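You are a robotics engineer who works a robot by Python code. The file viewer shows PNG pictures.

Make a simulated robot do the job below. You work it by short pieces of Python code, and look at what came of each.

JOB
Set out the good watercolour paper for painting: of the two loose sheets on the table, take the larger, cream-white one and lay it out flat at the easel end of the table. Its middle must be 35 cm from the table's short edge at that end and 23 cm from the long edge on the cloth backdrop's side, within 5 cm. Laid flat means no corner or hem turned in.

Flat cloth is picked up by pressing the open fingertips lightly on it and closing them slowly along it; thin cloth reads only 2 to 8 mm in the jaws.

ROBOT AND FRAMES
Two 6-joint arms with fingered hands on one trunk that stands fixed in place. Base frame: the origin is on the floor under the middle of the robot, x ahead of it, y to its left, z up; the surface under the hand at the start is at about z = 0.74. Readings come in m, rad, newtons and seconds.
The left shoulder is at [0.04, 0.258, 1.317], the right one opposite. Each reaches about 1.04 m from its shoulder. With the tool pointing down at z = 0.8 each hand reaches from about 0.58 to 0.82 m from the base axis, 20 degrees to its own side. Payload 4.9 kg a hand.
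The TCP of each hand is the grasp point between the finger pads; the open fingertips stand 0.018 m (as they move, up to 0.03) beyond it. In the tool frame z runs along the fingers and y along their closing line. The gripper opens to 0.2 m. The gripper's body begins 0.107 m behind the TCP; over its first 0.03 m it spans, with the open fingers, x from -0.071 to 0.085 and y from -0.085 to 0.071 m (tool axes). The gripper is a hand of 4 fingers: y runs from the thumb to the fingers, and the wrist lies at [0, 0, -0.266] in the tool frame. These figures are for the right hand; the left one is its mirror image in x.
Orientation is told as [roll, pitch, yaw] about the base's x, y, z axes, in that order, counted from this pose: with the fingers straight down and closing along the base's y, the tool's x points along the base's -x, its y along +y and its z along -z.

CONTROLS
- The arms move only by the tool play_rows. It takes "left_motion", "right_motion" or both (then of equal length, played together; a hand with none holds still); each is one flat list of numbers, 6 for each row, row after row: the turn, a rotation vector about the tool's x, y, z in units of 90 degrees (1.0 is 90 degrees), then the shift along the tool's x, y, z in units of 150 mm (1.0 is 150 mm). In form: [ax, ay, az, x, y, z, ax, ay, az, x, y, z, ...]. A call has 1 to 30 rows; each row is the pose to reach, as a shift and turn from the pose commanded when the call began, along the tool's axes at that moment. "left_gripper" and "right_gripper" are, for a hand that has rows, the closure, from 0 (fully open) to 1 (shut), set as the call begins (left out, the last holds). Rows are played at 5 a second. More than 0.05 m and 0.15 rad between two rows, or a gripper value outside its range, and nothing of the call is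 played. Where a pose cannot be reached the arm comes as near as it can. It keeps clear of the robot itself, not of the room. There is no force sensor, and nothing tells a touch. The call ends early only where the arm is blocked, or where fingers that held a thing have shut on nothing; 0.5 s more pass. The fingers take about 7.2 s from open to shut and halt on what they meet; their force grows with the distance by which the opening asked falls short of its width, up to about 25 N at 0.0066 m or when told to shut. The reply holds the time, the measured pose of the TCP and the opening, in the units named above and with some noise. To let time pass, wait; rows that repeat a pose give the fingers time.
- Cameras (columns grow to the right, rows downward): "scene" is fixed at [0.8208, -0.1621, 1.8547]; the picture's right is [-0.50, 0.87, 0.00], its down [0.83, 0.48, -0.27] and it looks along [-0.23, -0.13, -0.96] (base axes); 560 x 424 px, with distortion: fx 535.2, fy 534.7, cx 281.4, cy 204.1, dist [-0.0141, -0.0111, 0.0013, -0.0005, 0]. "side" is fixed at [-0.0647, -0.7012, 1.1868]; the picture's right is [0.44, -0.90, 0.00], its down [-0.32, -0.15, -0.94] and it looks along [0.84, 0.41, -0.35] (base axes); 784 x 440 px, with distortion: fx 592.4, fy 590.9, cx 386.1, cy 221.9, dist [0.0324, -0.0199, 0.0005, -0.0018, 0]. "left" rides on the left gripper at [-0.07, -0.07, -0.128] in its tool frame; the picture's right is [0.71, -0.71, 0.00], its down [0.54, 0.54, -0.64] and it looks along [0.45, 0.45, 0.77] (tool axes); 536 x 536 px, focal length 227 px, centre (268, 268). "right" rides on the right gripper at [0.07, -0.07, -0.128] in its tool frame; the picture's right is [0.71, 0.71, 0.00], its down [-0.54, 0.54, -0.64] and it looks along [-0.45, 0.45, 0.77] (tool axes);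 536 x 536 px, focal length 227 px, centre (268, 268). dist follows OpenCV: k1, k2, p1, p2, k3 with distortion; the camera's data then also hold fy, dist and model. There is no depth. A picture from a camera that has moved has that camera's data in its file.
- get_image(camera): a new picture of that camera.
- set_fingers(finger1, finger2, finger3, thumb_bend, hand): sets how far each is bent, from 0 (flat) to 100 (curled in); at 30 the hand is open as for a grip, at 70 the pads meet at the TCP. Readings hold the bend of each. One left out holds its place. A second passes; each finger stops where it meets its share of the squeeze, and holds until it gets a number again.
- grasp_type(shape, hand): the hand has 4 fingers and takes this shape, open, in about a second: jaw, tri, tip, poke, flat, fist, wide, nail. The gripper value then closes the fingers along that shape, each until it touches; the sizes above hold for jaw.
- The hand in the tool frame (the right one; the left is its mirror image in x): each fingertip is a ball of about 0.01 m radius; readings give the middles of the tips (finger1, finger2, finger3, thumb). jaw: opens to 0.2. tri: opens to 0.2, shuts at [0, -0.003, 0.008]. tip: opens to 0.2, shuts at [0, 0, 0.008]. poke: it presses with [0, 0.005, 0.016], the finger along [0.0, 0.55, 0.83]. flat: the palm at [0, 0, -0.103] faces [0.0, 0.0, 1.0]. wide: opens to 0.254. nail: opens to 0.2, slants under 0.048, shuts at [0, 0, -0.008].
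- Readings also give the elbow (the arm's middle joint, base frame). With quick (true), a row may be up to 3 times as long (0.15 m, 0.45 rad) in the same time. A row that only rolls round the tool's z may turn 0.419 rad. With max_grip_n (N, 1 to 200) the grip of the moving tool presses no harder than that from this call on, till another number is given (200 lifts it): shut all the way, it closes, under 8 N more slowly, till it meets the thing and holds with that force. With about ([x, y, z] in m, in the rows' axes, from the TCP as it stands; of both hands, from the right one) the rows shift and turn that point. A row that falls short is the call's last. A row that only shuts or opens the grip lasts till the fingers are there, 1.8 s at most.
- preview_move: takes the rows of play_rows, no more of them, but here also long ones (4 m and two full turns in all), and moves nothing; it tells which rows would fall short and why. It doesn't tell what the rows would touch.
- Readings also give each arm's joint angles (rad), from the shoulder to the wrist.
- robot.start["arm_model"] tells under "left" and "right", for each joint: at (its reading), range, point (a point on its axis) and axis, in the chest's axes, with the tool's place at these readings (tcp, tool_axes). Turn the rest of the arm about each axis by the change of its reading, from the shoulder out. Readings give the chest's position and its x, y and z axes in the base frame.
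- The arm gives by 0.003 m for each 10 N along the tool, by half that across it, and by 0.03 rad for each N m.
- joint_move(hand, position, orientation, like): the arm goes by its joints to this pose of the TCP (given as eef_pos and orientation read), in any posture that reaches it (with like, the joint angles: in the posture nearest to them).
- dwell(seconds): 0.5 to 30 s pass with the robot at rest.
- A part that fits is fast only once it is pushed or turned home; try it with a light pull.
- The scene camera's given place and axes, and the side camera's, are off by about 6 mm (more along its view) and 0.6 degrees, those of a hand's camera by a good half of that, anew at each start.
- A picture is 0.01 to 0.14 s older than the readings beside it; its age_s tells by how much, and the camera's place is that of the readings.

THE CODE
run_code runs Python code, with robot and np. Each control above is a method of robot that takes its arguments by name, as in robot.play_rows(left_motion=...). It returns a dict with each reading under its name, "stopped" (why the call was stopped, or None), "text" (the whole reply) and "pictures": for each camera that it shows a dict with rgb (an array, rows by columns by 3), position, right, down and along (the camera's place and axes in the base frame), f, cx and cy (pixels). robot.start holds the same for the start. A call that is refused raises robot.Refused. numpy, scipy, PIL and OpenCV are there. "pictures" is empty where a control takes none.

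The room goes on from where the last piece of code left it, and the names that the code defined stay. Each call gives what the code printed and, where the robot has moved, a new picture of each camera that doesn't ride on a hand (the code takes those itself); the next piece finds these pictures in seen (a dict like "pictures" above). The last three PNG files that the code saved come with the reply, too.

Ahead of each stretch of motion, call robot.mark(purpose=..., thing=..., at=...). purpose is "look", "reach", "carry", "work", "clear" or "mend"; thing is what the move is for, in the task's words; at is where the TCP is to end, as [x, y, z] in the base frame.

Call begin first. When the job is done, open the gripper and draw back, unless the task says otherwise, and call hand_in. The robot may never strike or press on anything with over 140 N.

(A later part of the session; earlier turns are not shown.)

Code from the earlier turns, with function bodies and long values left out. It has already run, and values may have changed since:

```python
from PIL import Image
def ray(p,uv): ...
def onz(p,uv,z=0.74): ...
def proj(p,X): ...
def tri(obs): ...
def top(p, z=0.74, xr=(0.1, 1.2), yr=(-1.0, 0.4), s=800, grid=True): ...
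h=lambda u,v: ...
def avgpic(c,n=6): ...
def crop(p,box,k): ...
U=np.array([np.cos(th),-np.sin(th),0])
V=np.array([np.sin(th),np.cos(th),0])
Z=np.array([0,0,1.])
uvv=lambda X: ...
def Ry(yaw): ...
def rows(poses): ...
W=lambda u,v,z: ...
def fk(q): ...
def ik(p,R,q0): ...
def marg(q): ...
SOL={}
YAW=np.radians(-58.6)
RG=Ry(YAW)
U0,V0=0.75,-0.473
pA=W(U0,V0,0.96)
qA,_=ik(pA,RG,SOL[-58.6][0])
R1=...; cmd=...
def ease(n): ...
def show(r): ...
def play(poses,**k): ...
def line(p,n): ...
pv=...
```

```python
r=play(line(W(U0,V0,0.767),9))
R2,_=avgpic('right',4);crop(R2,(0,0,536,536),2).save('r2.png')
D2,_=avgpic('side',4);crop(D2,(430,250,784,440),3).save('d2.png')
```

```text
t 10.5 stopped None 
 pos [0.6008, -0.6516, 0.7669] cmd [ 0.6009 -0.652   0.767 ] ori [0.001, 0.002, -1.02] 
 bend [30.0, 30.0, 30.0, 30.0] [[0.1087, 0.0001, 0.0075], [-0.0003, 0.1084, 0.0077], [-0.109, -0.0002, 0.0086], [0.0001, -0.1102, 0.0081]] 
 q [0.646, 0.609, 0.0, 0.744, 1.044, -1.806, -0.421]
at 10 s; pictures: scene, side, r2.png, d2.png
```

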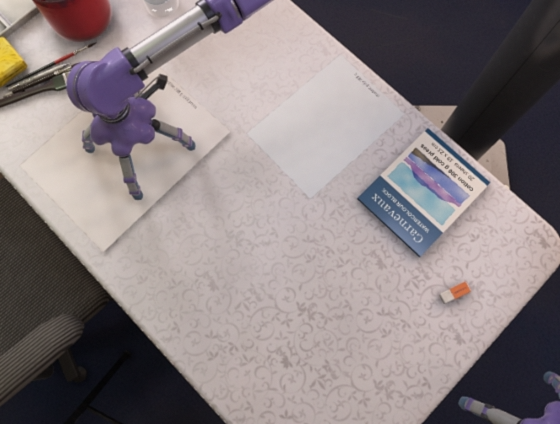

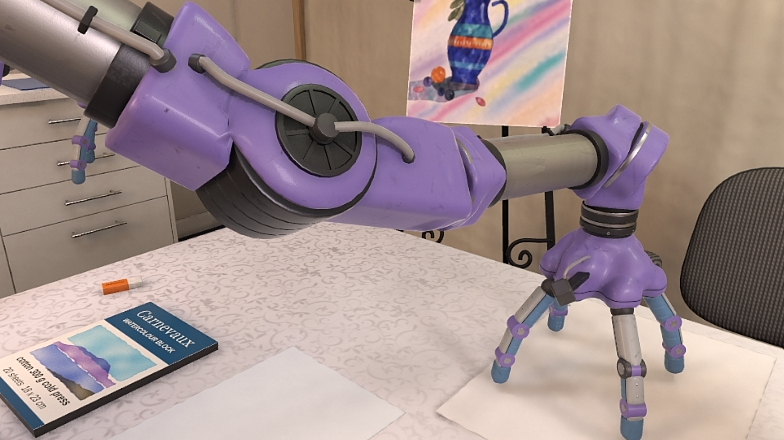

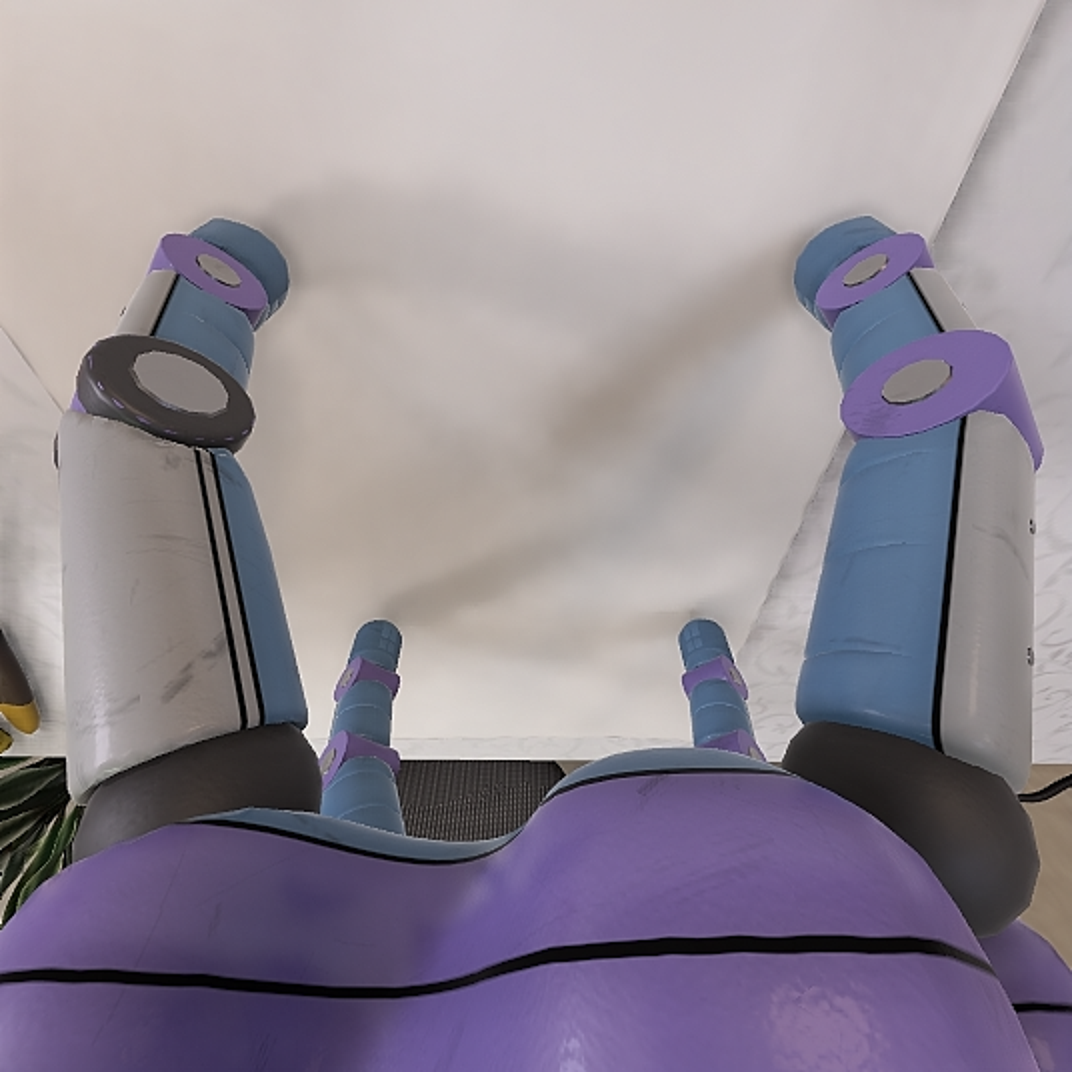

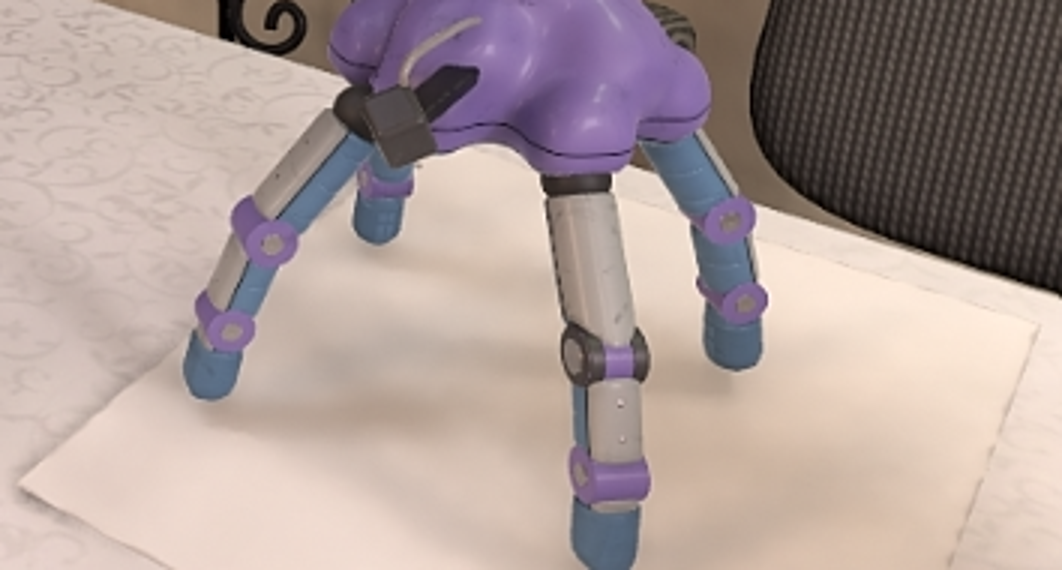

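```python
def wid(p,l,rr,z):
    a,b=[onz(p,h(*q),z) for q in rr];c=onz(p,h(*l),z);d=(b-a)/np.linalg.norm(b-a);return abs(np.cross(d,c-a)[2]),uvv(a),uvv(b),uvv(c)
for z in [0.738,0.741,0.744]:
    print(z,wid(R1,(300,345),[(725,180),(665,470)],z),wid(R2,(30,366),[(985,142),(770,597)],z))
r=play(line(W(U0,V0,0.758),4))
```

```text
0.738 (np.float64(0.2916278887841252), array([ 0.66  , -0.3606]), array([ 0.8655, -0.3551]), array([ 0.763 , -0.6496])) (np.float64(0.2946732390568481), array([ 0.6445, -0.3574]), array([ 0.8212, -0.3507]), array([ 0.7111, -0.6498]))
0.741 (np.float64(0.28913392166225405), array([ 0.6599, -0.3616]), array([ 0.8637, -0.3562]), array([ 0.762 , -0.6481])) (np.float64(0.289099344244928), array([ 0.6446, -0.3597]), array([ 0.818 , -0.3531]), array([ 0.71  , -0.6465]))
0.744 (np.float64(0.28663995454038305), array([ 0.6598, -0.3626]), array([ 0.8618, -0.3572]), array([ 0.761 , -0.6466])) (np.float64(0.2835254494330078), array([ 0.6447, -0.3619]), array([ 0.8148, -0.3555]), array([ 0.7088, -0.6432]))
t 11.8 stopped None 
 pos [0.5995, -0.6514, 0.7583] cmd [ 0.6009 -0.652   0.758 ] ori [0.001, 0.0, -1.02] 
 bend [30.0, 30.0, 30.0, 30.0] [[0.1101, 0.0, 0.0076], [-0.0003, 0.1084, 0.0077], [-0.1097, -0.0002, 0.008], [0.0001, -0.1102, 0.0081]] 
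 q [0.651, 0.602, 0.0, 0.714, 1.023, -1.773, -0.443]
at 12 s; pictures: scene, side
```

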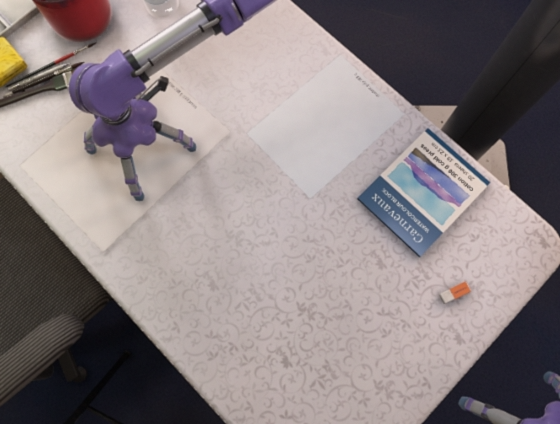

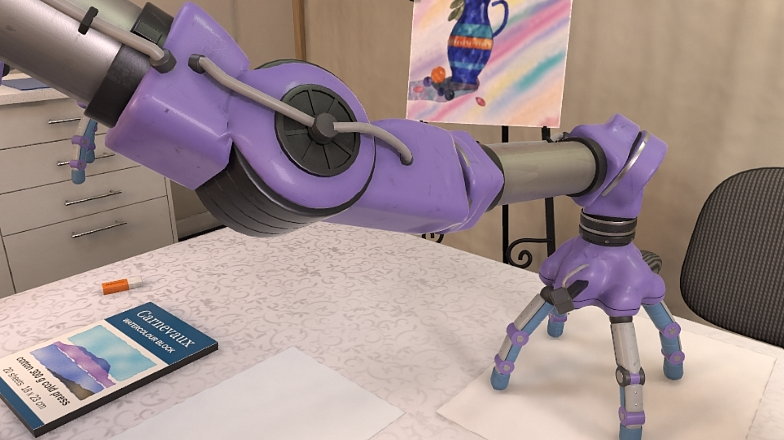

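```python
R3,_=avgpic('right',3);crop(R3,(0,0,536,536),2).save('r3.png')
ZP=0.7567
robot.mark(purpose='carry',thing='larger cream-white sheet of watercolour paper',at=[float(x) for x in W(U0,V0+0.487,ZP)])
ps=[(W(U0,V0,ZP),RG)]+[(W(U0+0.002*s,V0+0.05*s,ZP),RG) for s in ease(7)]
r=play(ps)
R4,_=avgpic('right',3);crop(R4,(0,0,536,536),2).save('r4.png')
```

```text
t 13.6 stopped None 
 pos [0.6156, -0.6048, 0.7583] cmd [ 0.6158 -0.6043  0.7567] ori [0.001, 0.0, -1.023] 
 bend [30.0, 30.0, 30.0, 30.0] [[0.1101, 0.0, 0.0076], [-0.0004, 0.1093, 0.0076], [-0.1097, -0.0002, 0.008], [0.0001, -0.1102, 0.0081]] 
 q [0.614, 0.546, 0.0, 0.82, 1.018, -1.833, -0.333]
at 14 s; pictures: scene, side, r3.png, r4.png
```

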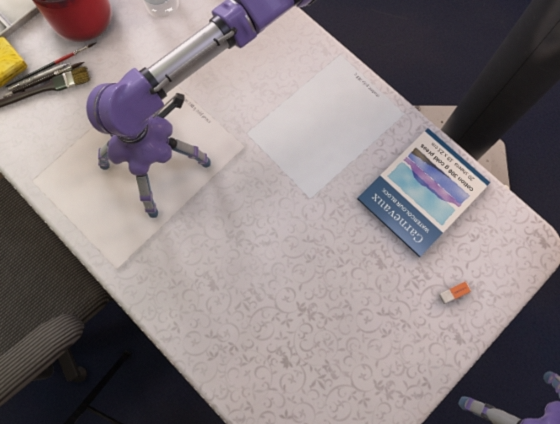

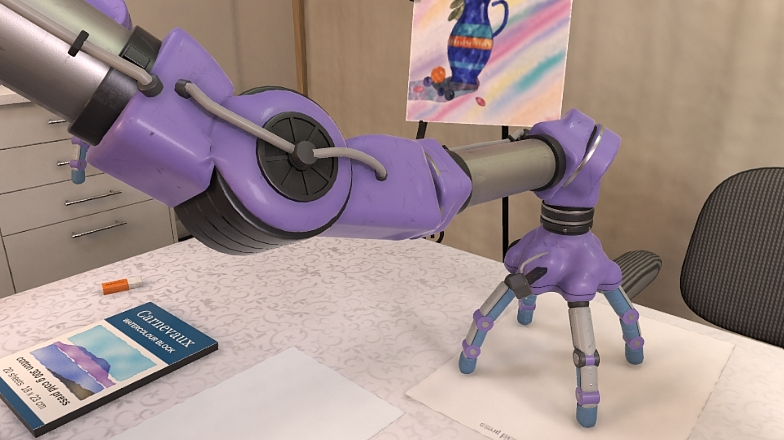

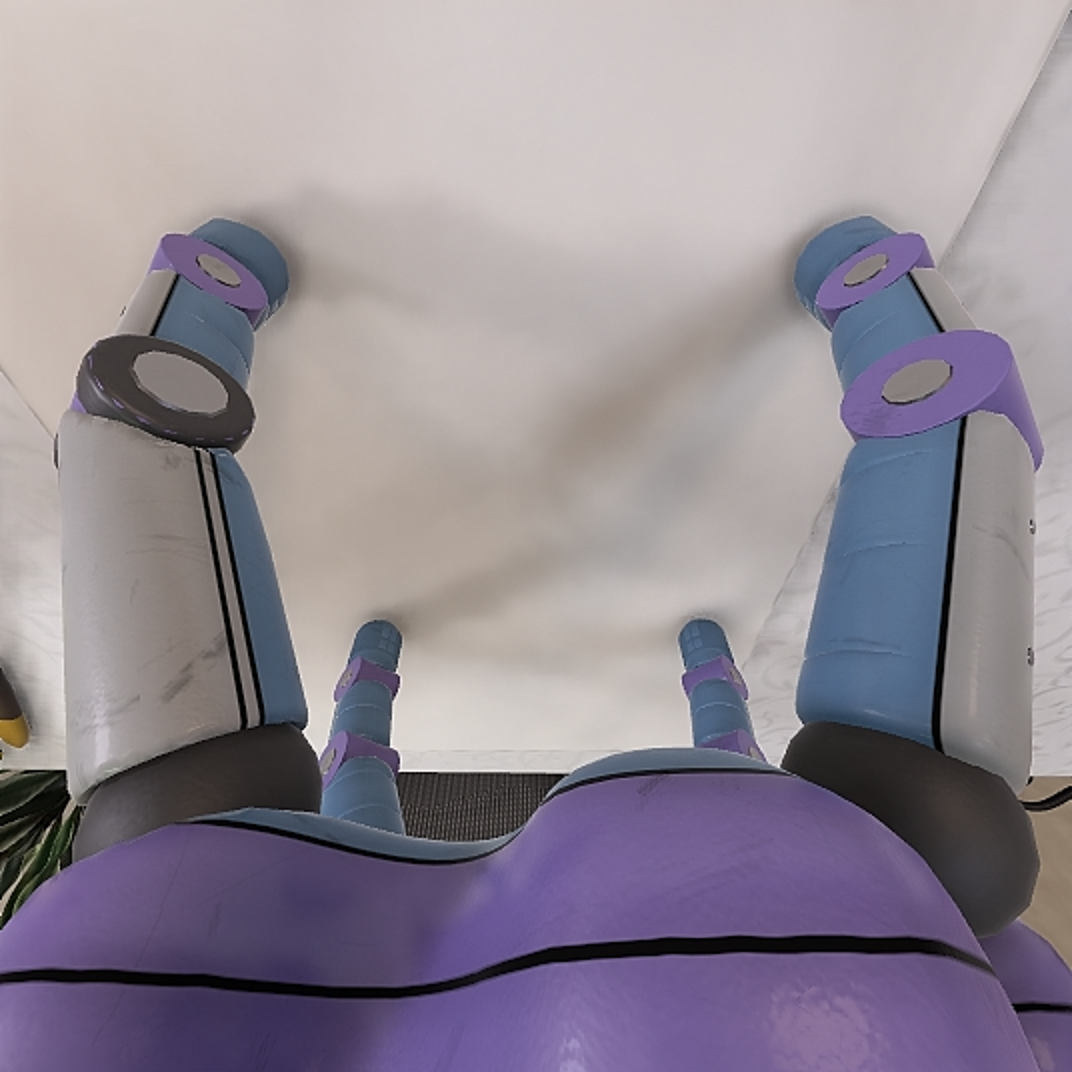

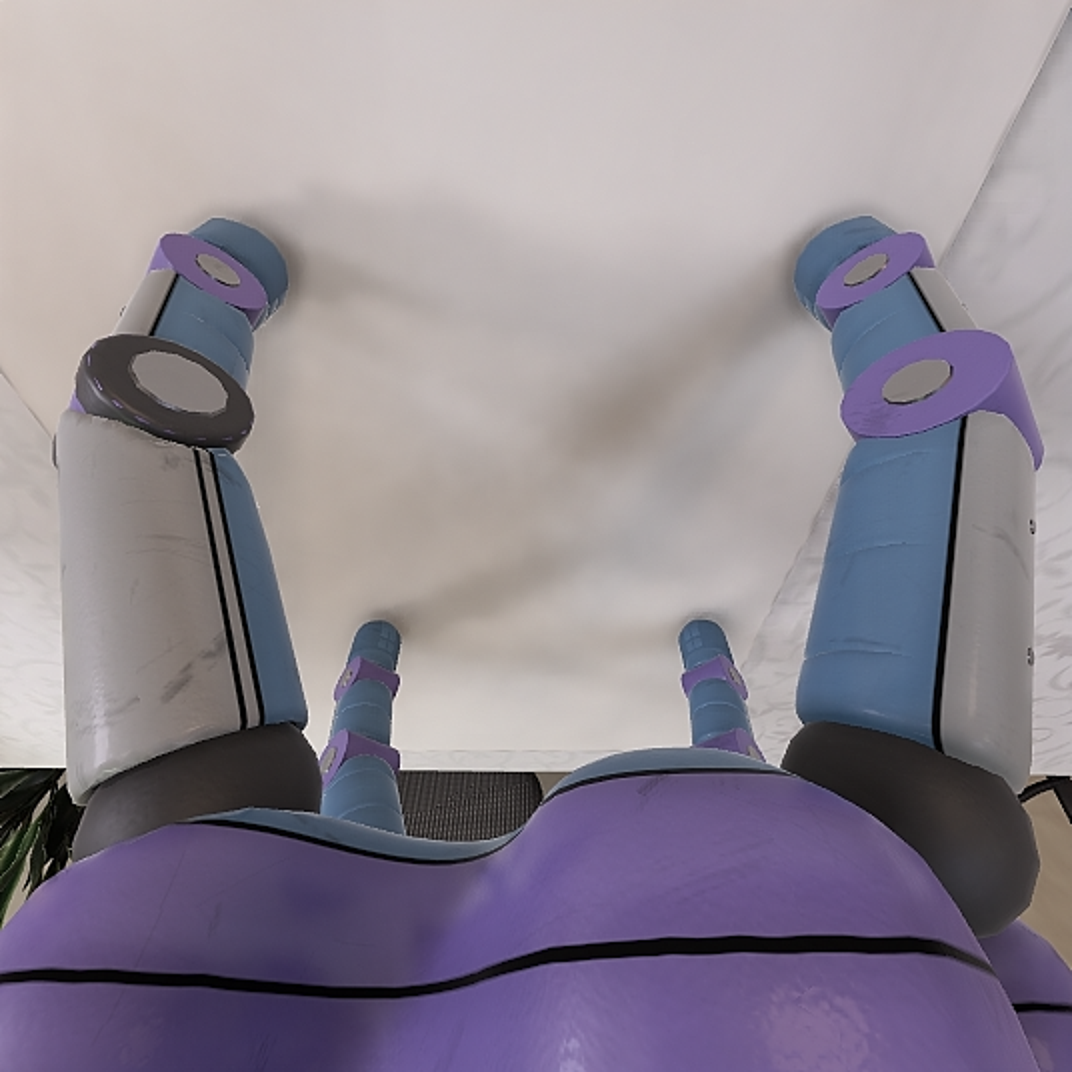

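```python
va,vb=V0+0.05,0.016
robot.mark(purpose='carry',thing='larger cream-white sheet of watercolour paper',at=[float(x) for x in W(U0,vb,ZP)])
ps=[(W(U0+0.002*(1-s)+0.006*np.sin(np.pi*s),va+(vb-va)*s,ZP),Ry(YAW-np.radians(1.6)*min(1,2*s))) for s in ease(26)]
r=play(ps)
R5,_=avgpic('right',3);crop(R5,(0,0,536,536),2).save('r5.png')
S5,_=avgpic('scene',5);crop(S5,(0,0,560,424),2).save('s5.png')
Image.fromarray(top(S5)).save('t5.png')
```

```text
t 19.1 stopped None 
 pos [0.7289, -0.1793, 0.7575] cmd [ 0.7283 -0.1799  0.7567] ori [0.0, -0.001, -1.049] 
 bend [30.0, 30.0, 30.0, 30.0] [[0.1101, 0.0, 0.0076], [-0.0004, 0.1093, 0.0076], [-0.1097, -0.0002, 0.008], [0.0001, -0.1102, 0.0081]] 
 q [0.834, -0.112, 0.0, 0.644, 0.48, -1.785, 0.124]
at 19 s; pictures: scene, side, r5.png, s5.png, t5.png
```

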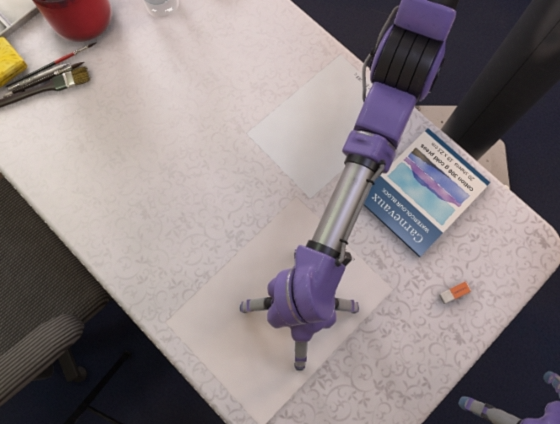

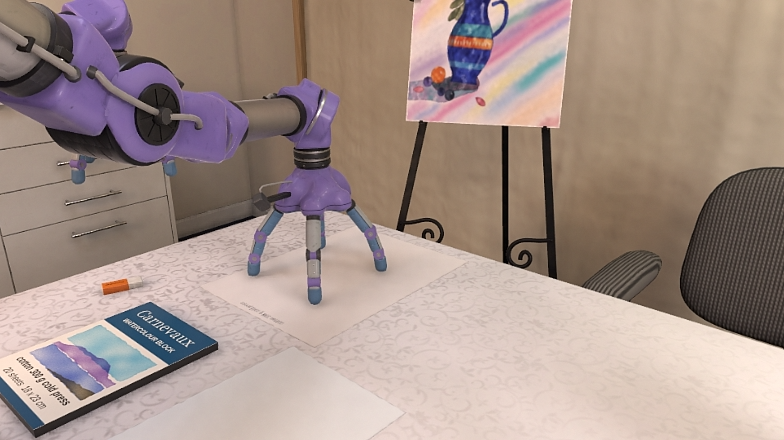

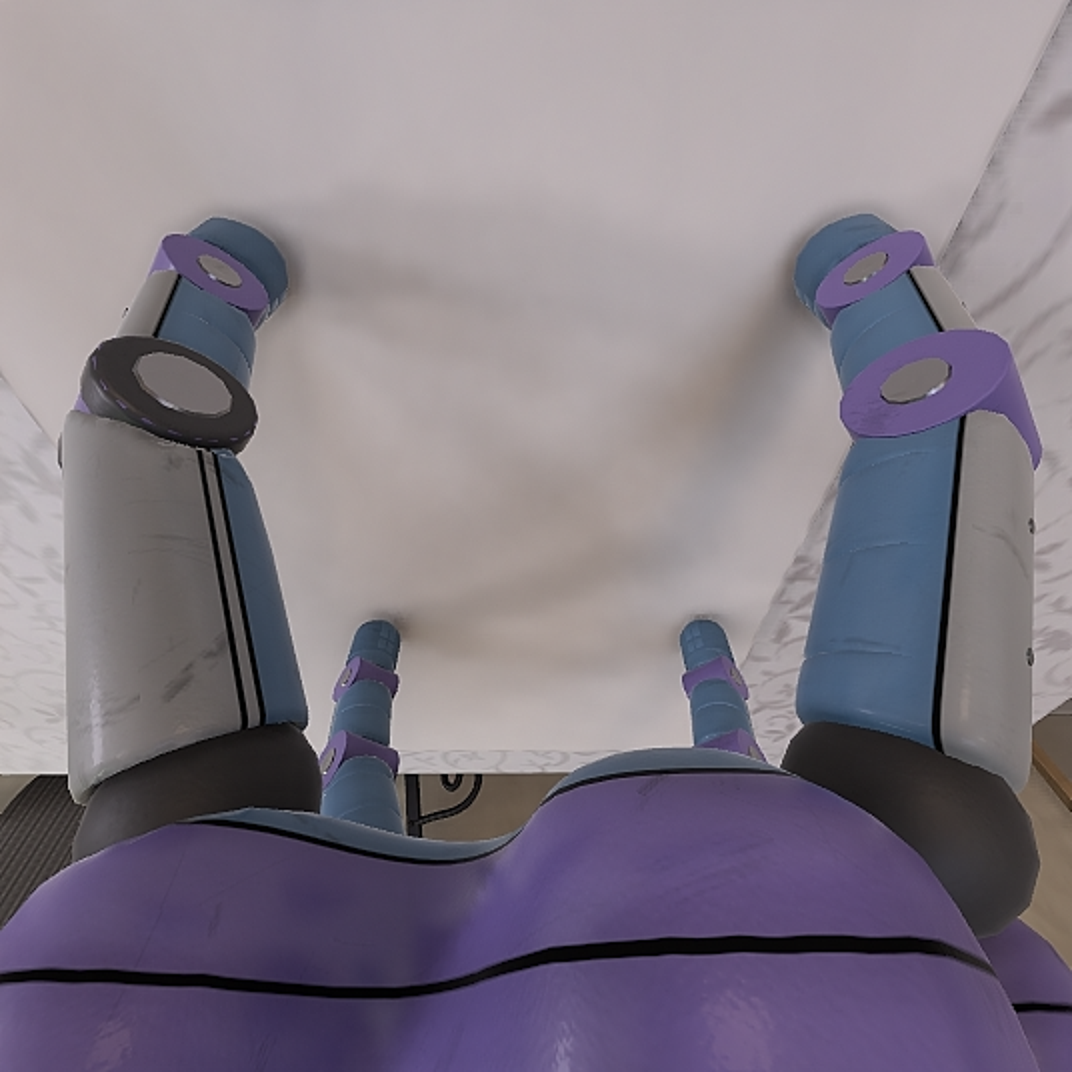

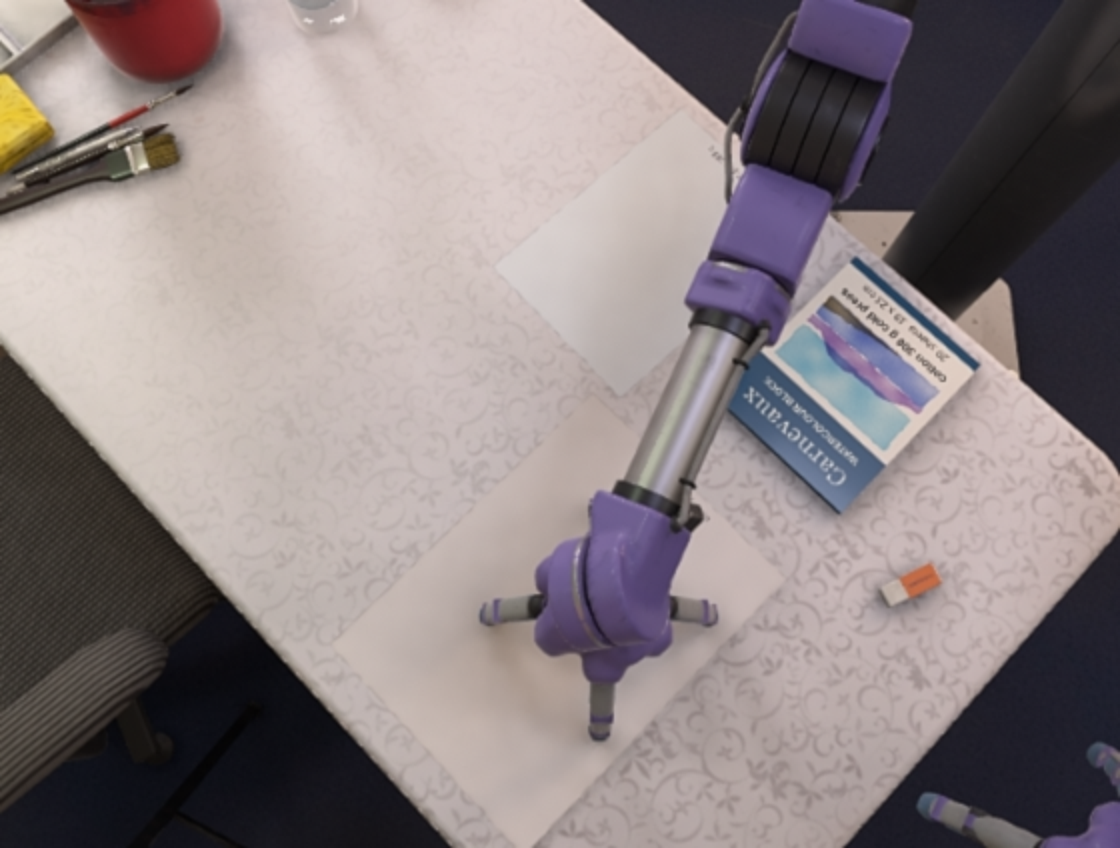

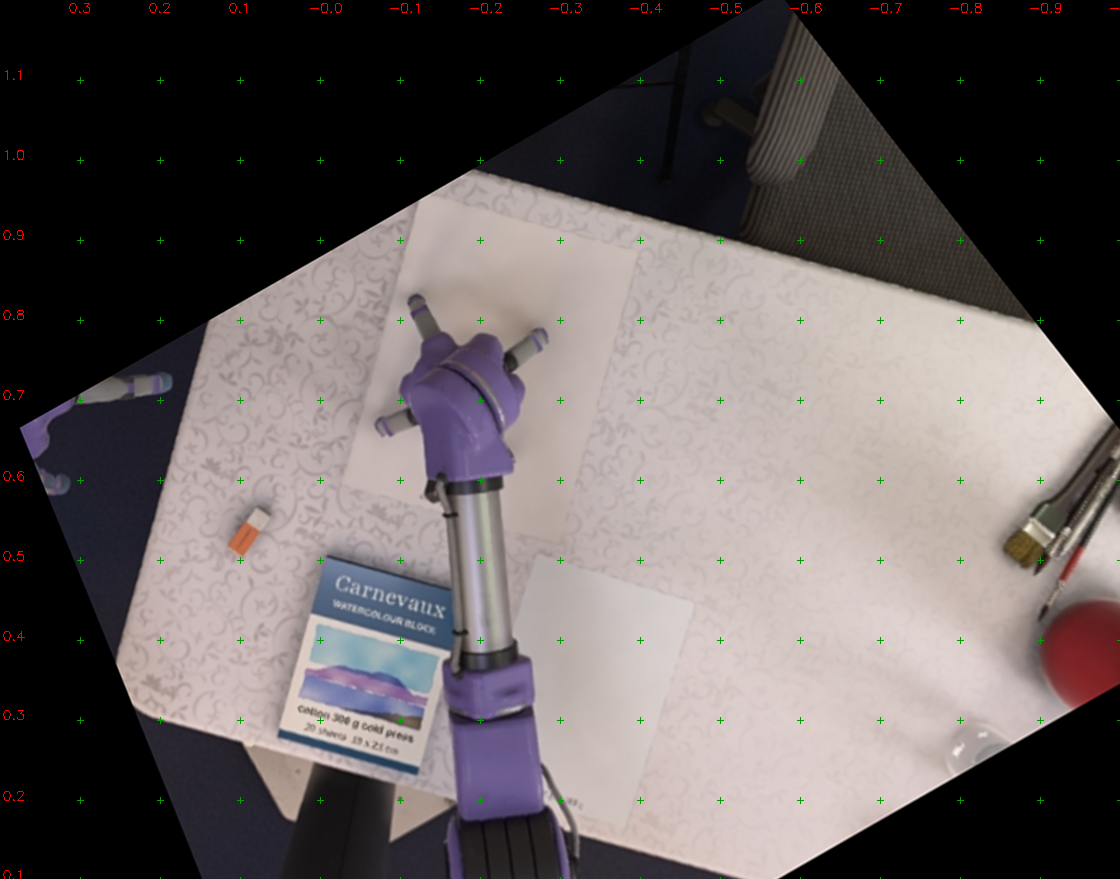

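```python
c=(onz(S5,h(783,579),0.741)+onz(S5,h(334,645),0.741))/2
ds,dl=0.342-c@V,1.002-c@U;print(c,ds,dl)
pE=W(0.74,-0.27,0.93);p0=cmd['p'].copy()
B=[p0,p0+0.08*Z,p0+0.17*Z,pE]
ps=[((1-s)**3*B[0]+3*s*(1-s)**2*B[1]+3*s*s*(1-s)*B[2]+s**3*B[3],cmd['R']) for s in ease(18)]
print(np.linalg.norm(np.diff([p for p,_ in ps],axis=0),axis=1).max())
pv=robot.preview_move(right_motion=rows(ps));print(pv['text'])
if abs(ds-0.35)<0.02 and abs(dl-0.23)<0.02 and 'would fall short' not in pv['text']:
    robot.mark(purpose='clear',thing='larger cream-white sheet of watercolour paper',at=[float(x) for x in pE])
    r=play(ps)
    S6,_=avgpic('scene',5);crop(S6,(0,0,560,424),2).save('s6.png')
    D6,_=avgpic('side',5);crop(D6,(160,190,520,380),3).save('d6.png')
    R6,_=avgpic('right',3);crop(R6,(0,0,536,536),2).save('r6.png')
```

```text
[ 0.74074404 -0.21154807  0.741     ] 0.35327670687734486 0.23172267253340928
0.038423815040977104
every row is in reach
right fingertips at the last pose, as now bent (base frame): [[0.589, -0.358, 0.922], [0.74, -0.399, 0.922], [0.699, -0.549, 0.922], [0.549, -0.508, 0.922]]
t 23.1 stopped None 
 pos [0.6445, -0.4531, 0.9304] cmd [ 0.6441 -0.4535  0.93  ] ori [0.004, -0.002, -1.05] 
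 bend [30.0, 30.0, 30.0, 30.0] [[0.1101, 0.0, 0.0076], [-0.0004, 0.1093, 0.0076], [-0.1097, -0.0002, 0.008], [0.0001, -0.1102, 0.0081]] 
 q [0.639, 0.405, 0.0, 1.339, 1.452, -2.639, 0.475]
at 23 s; pictures: scene, side, s6.png, d6.png, r6.png
```

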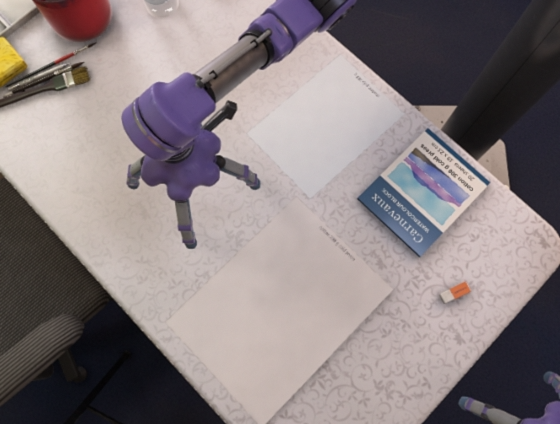

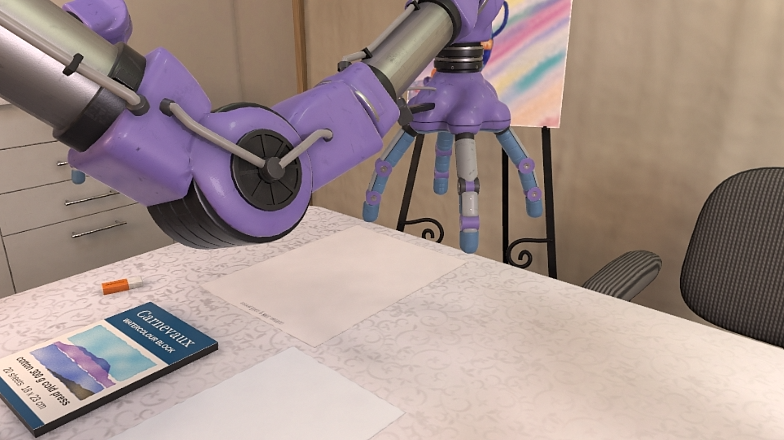

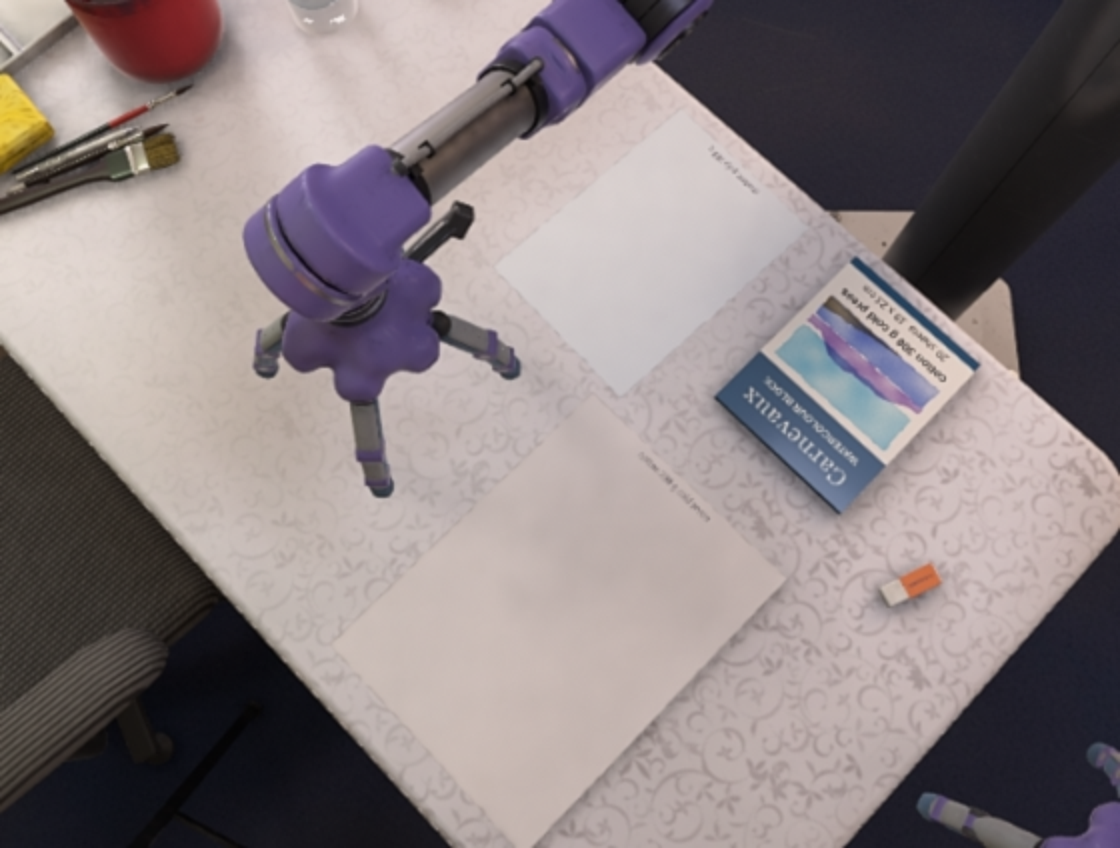

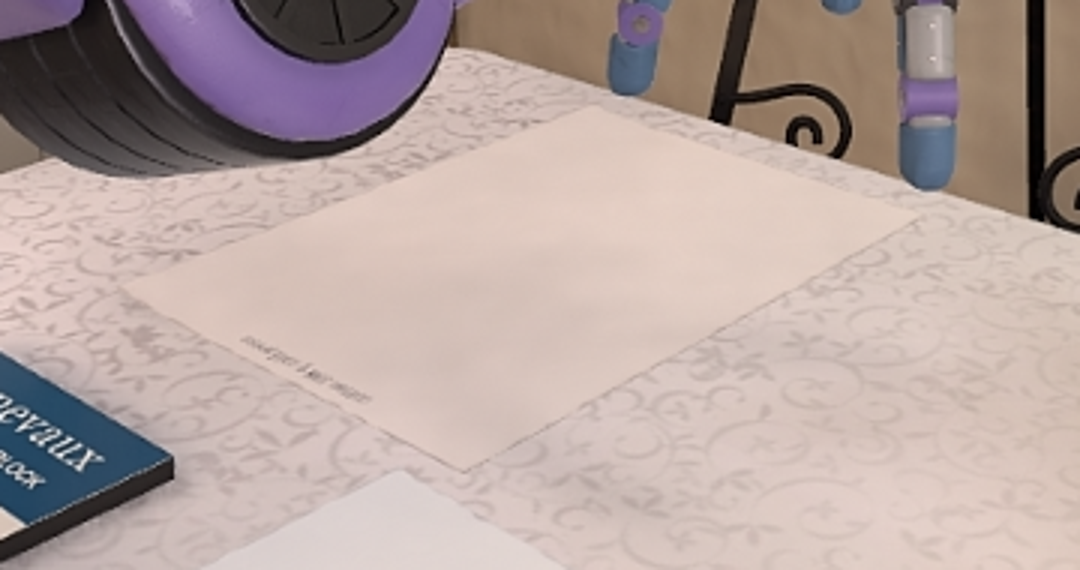

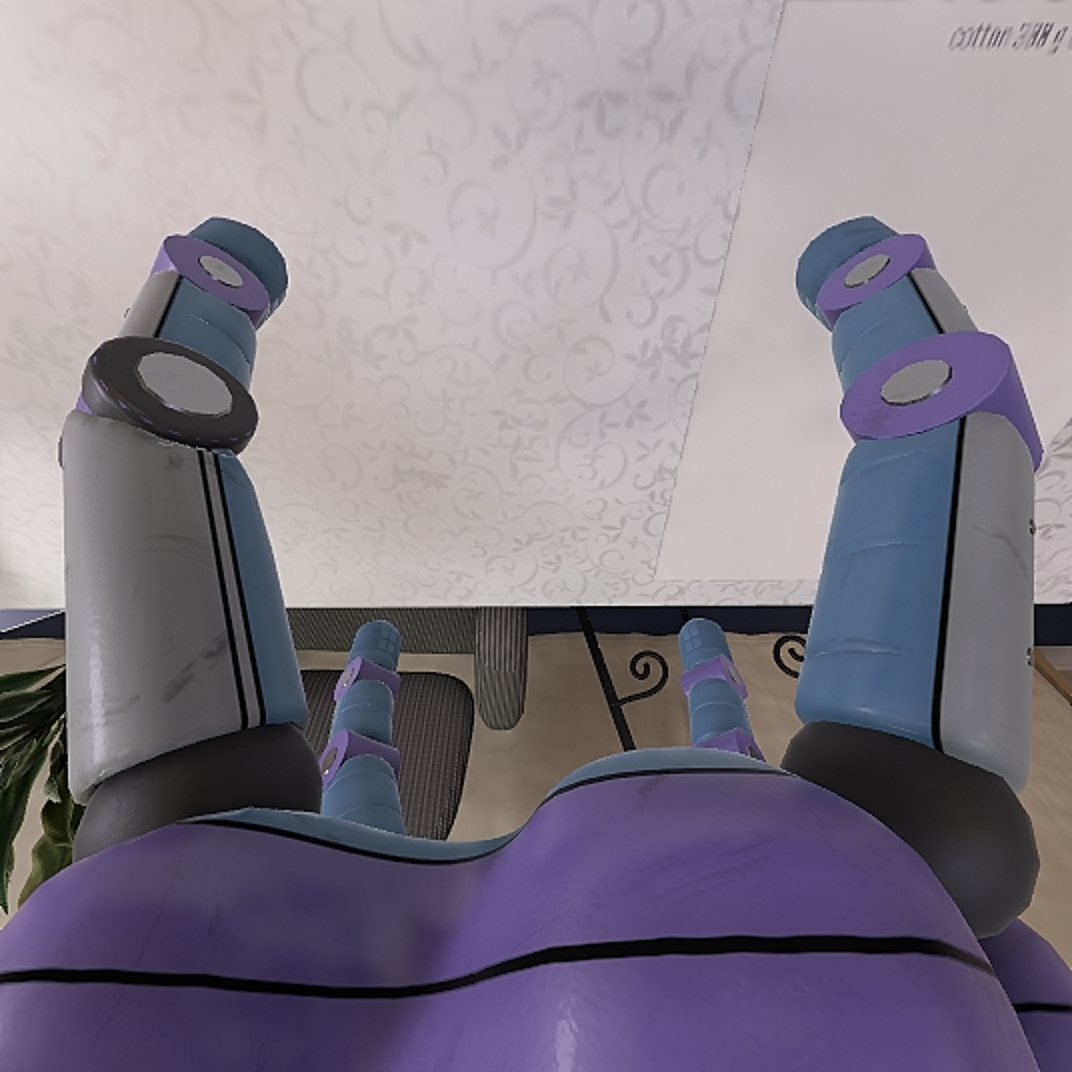

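Request:
hand_in()

```text
Handed in.
```

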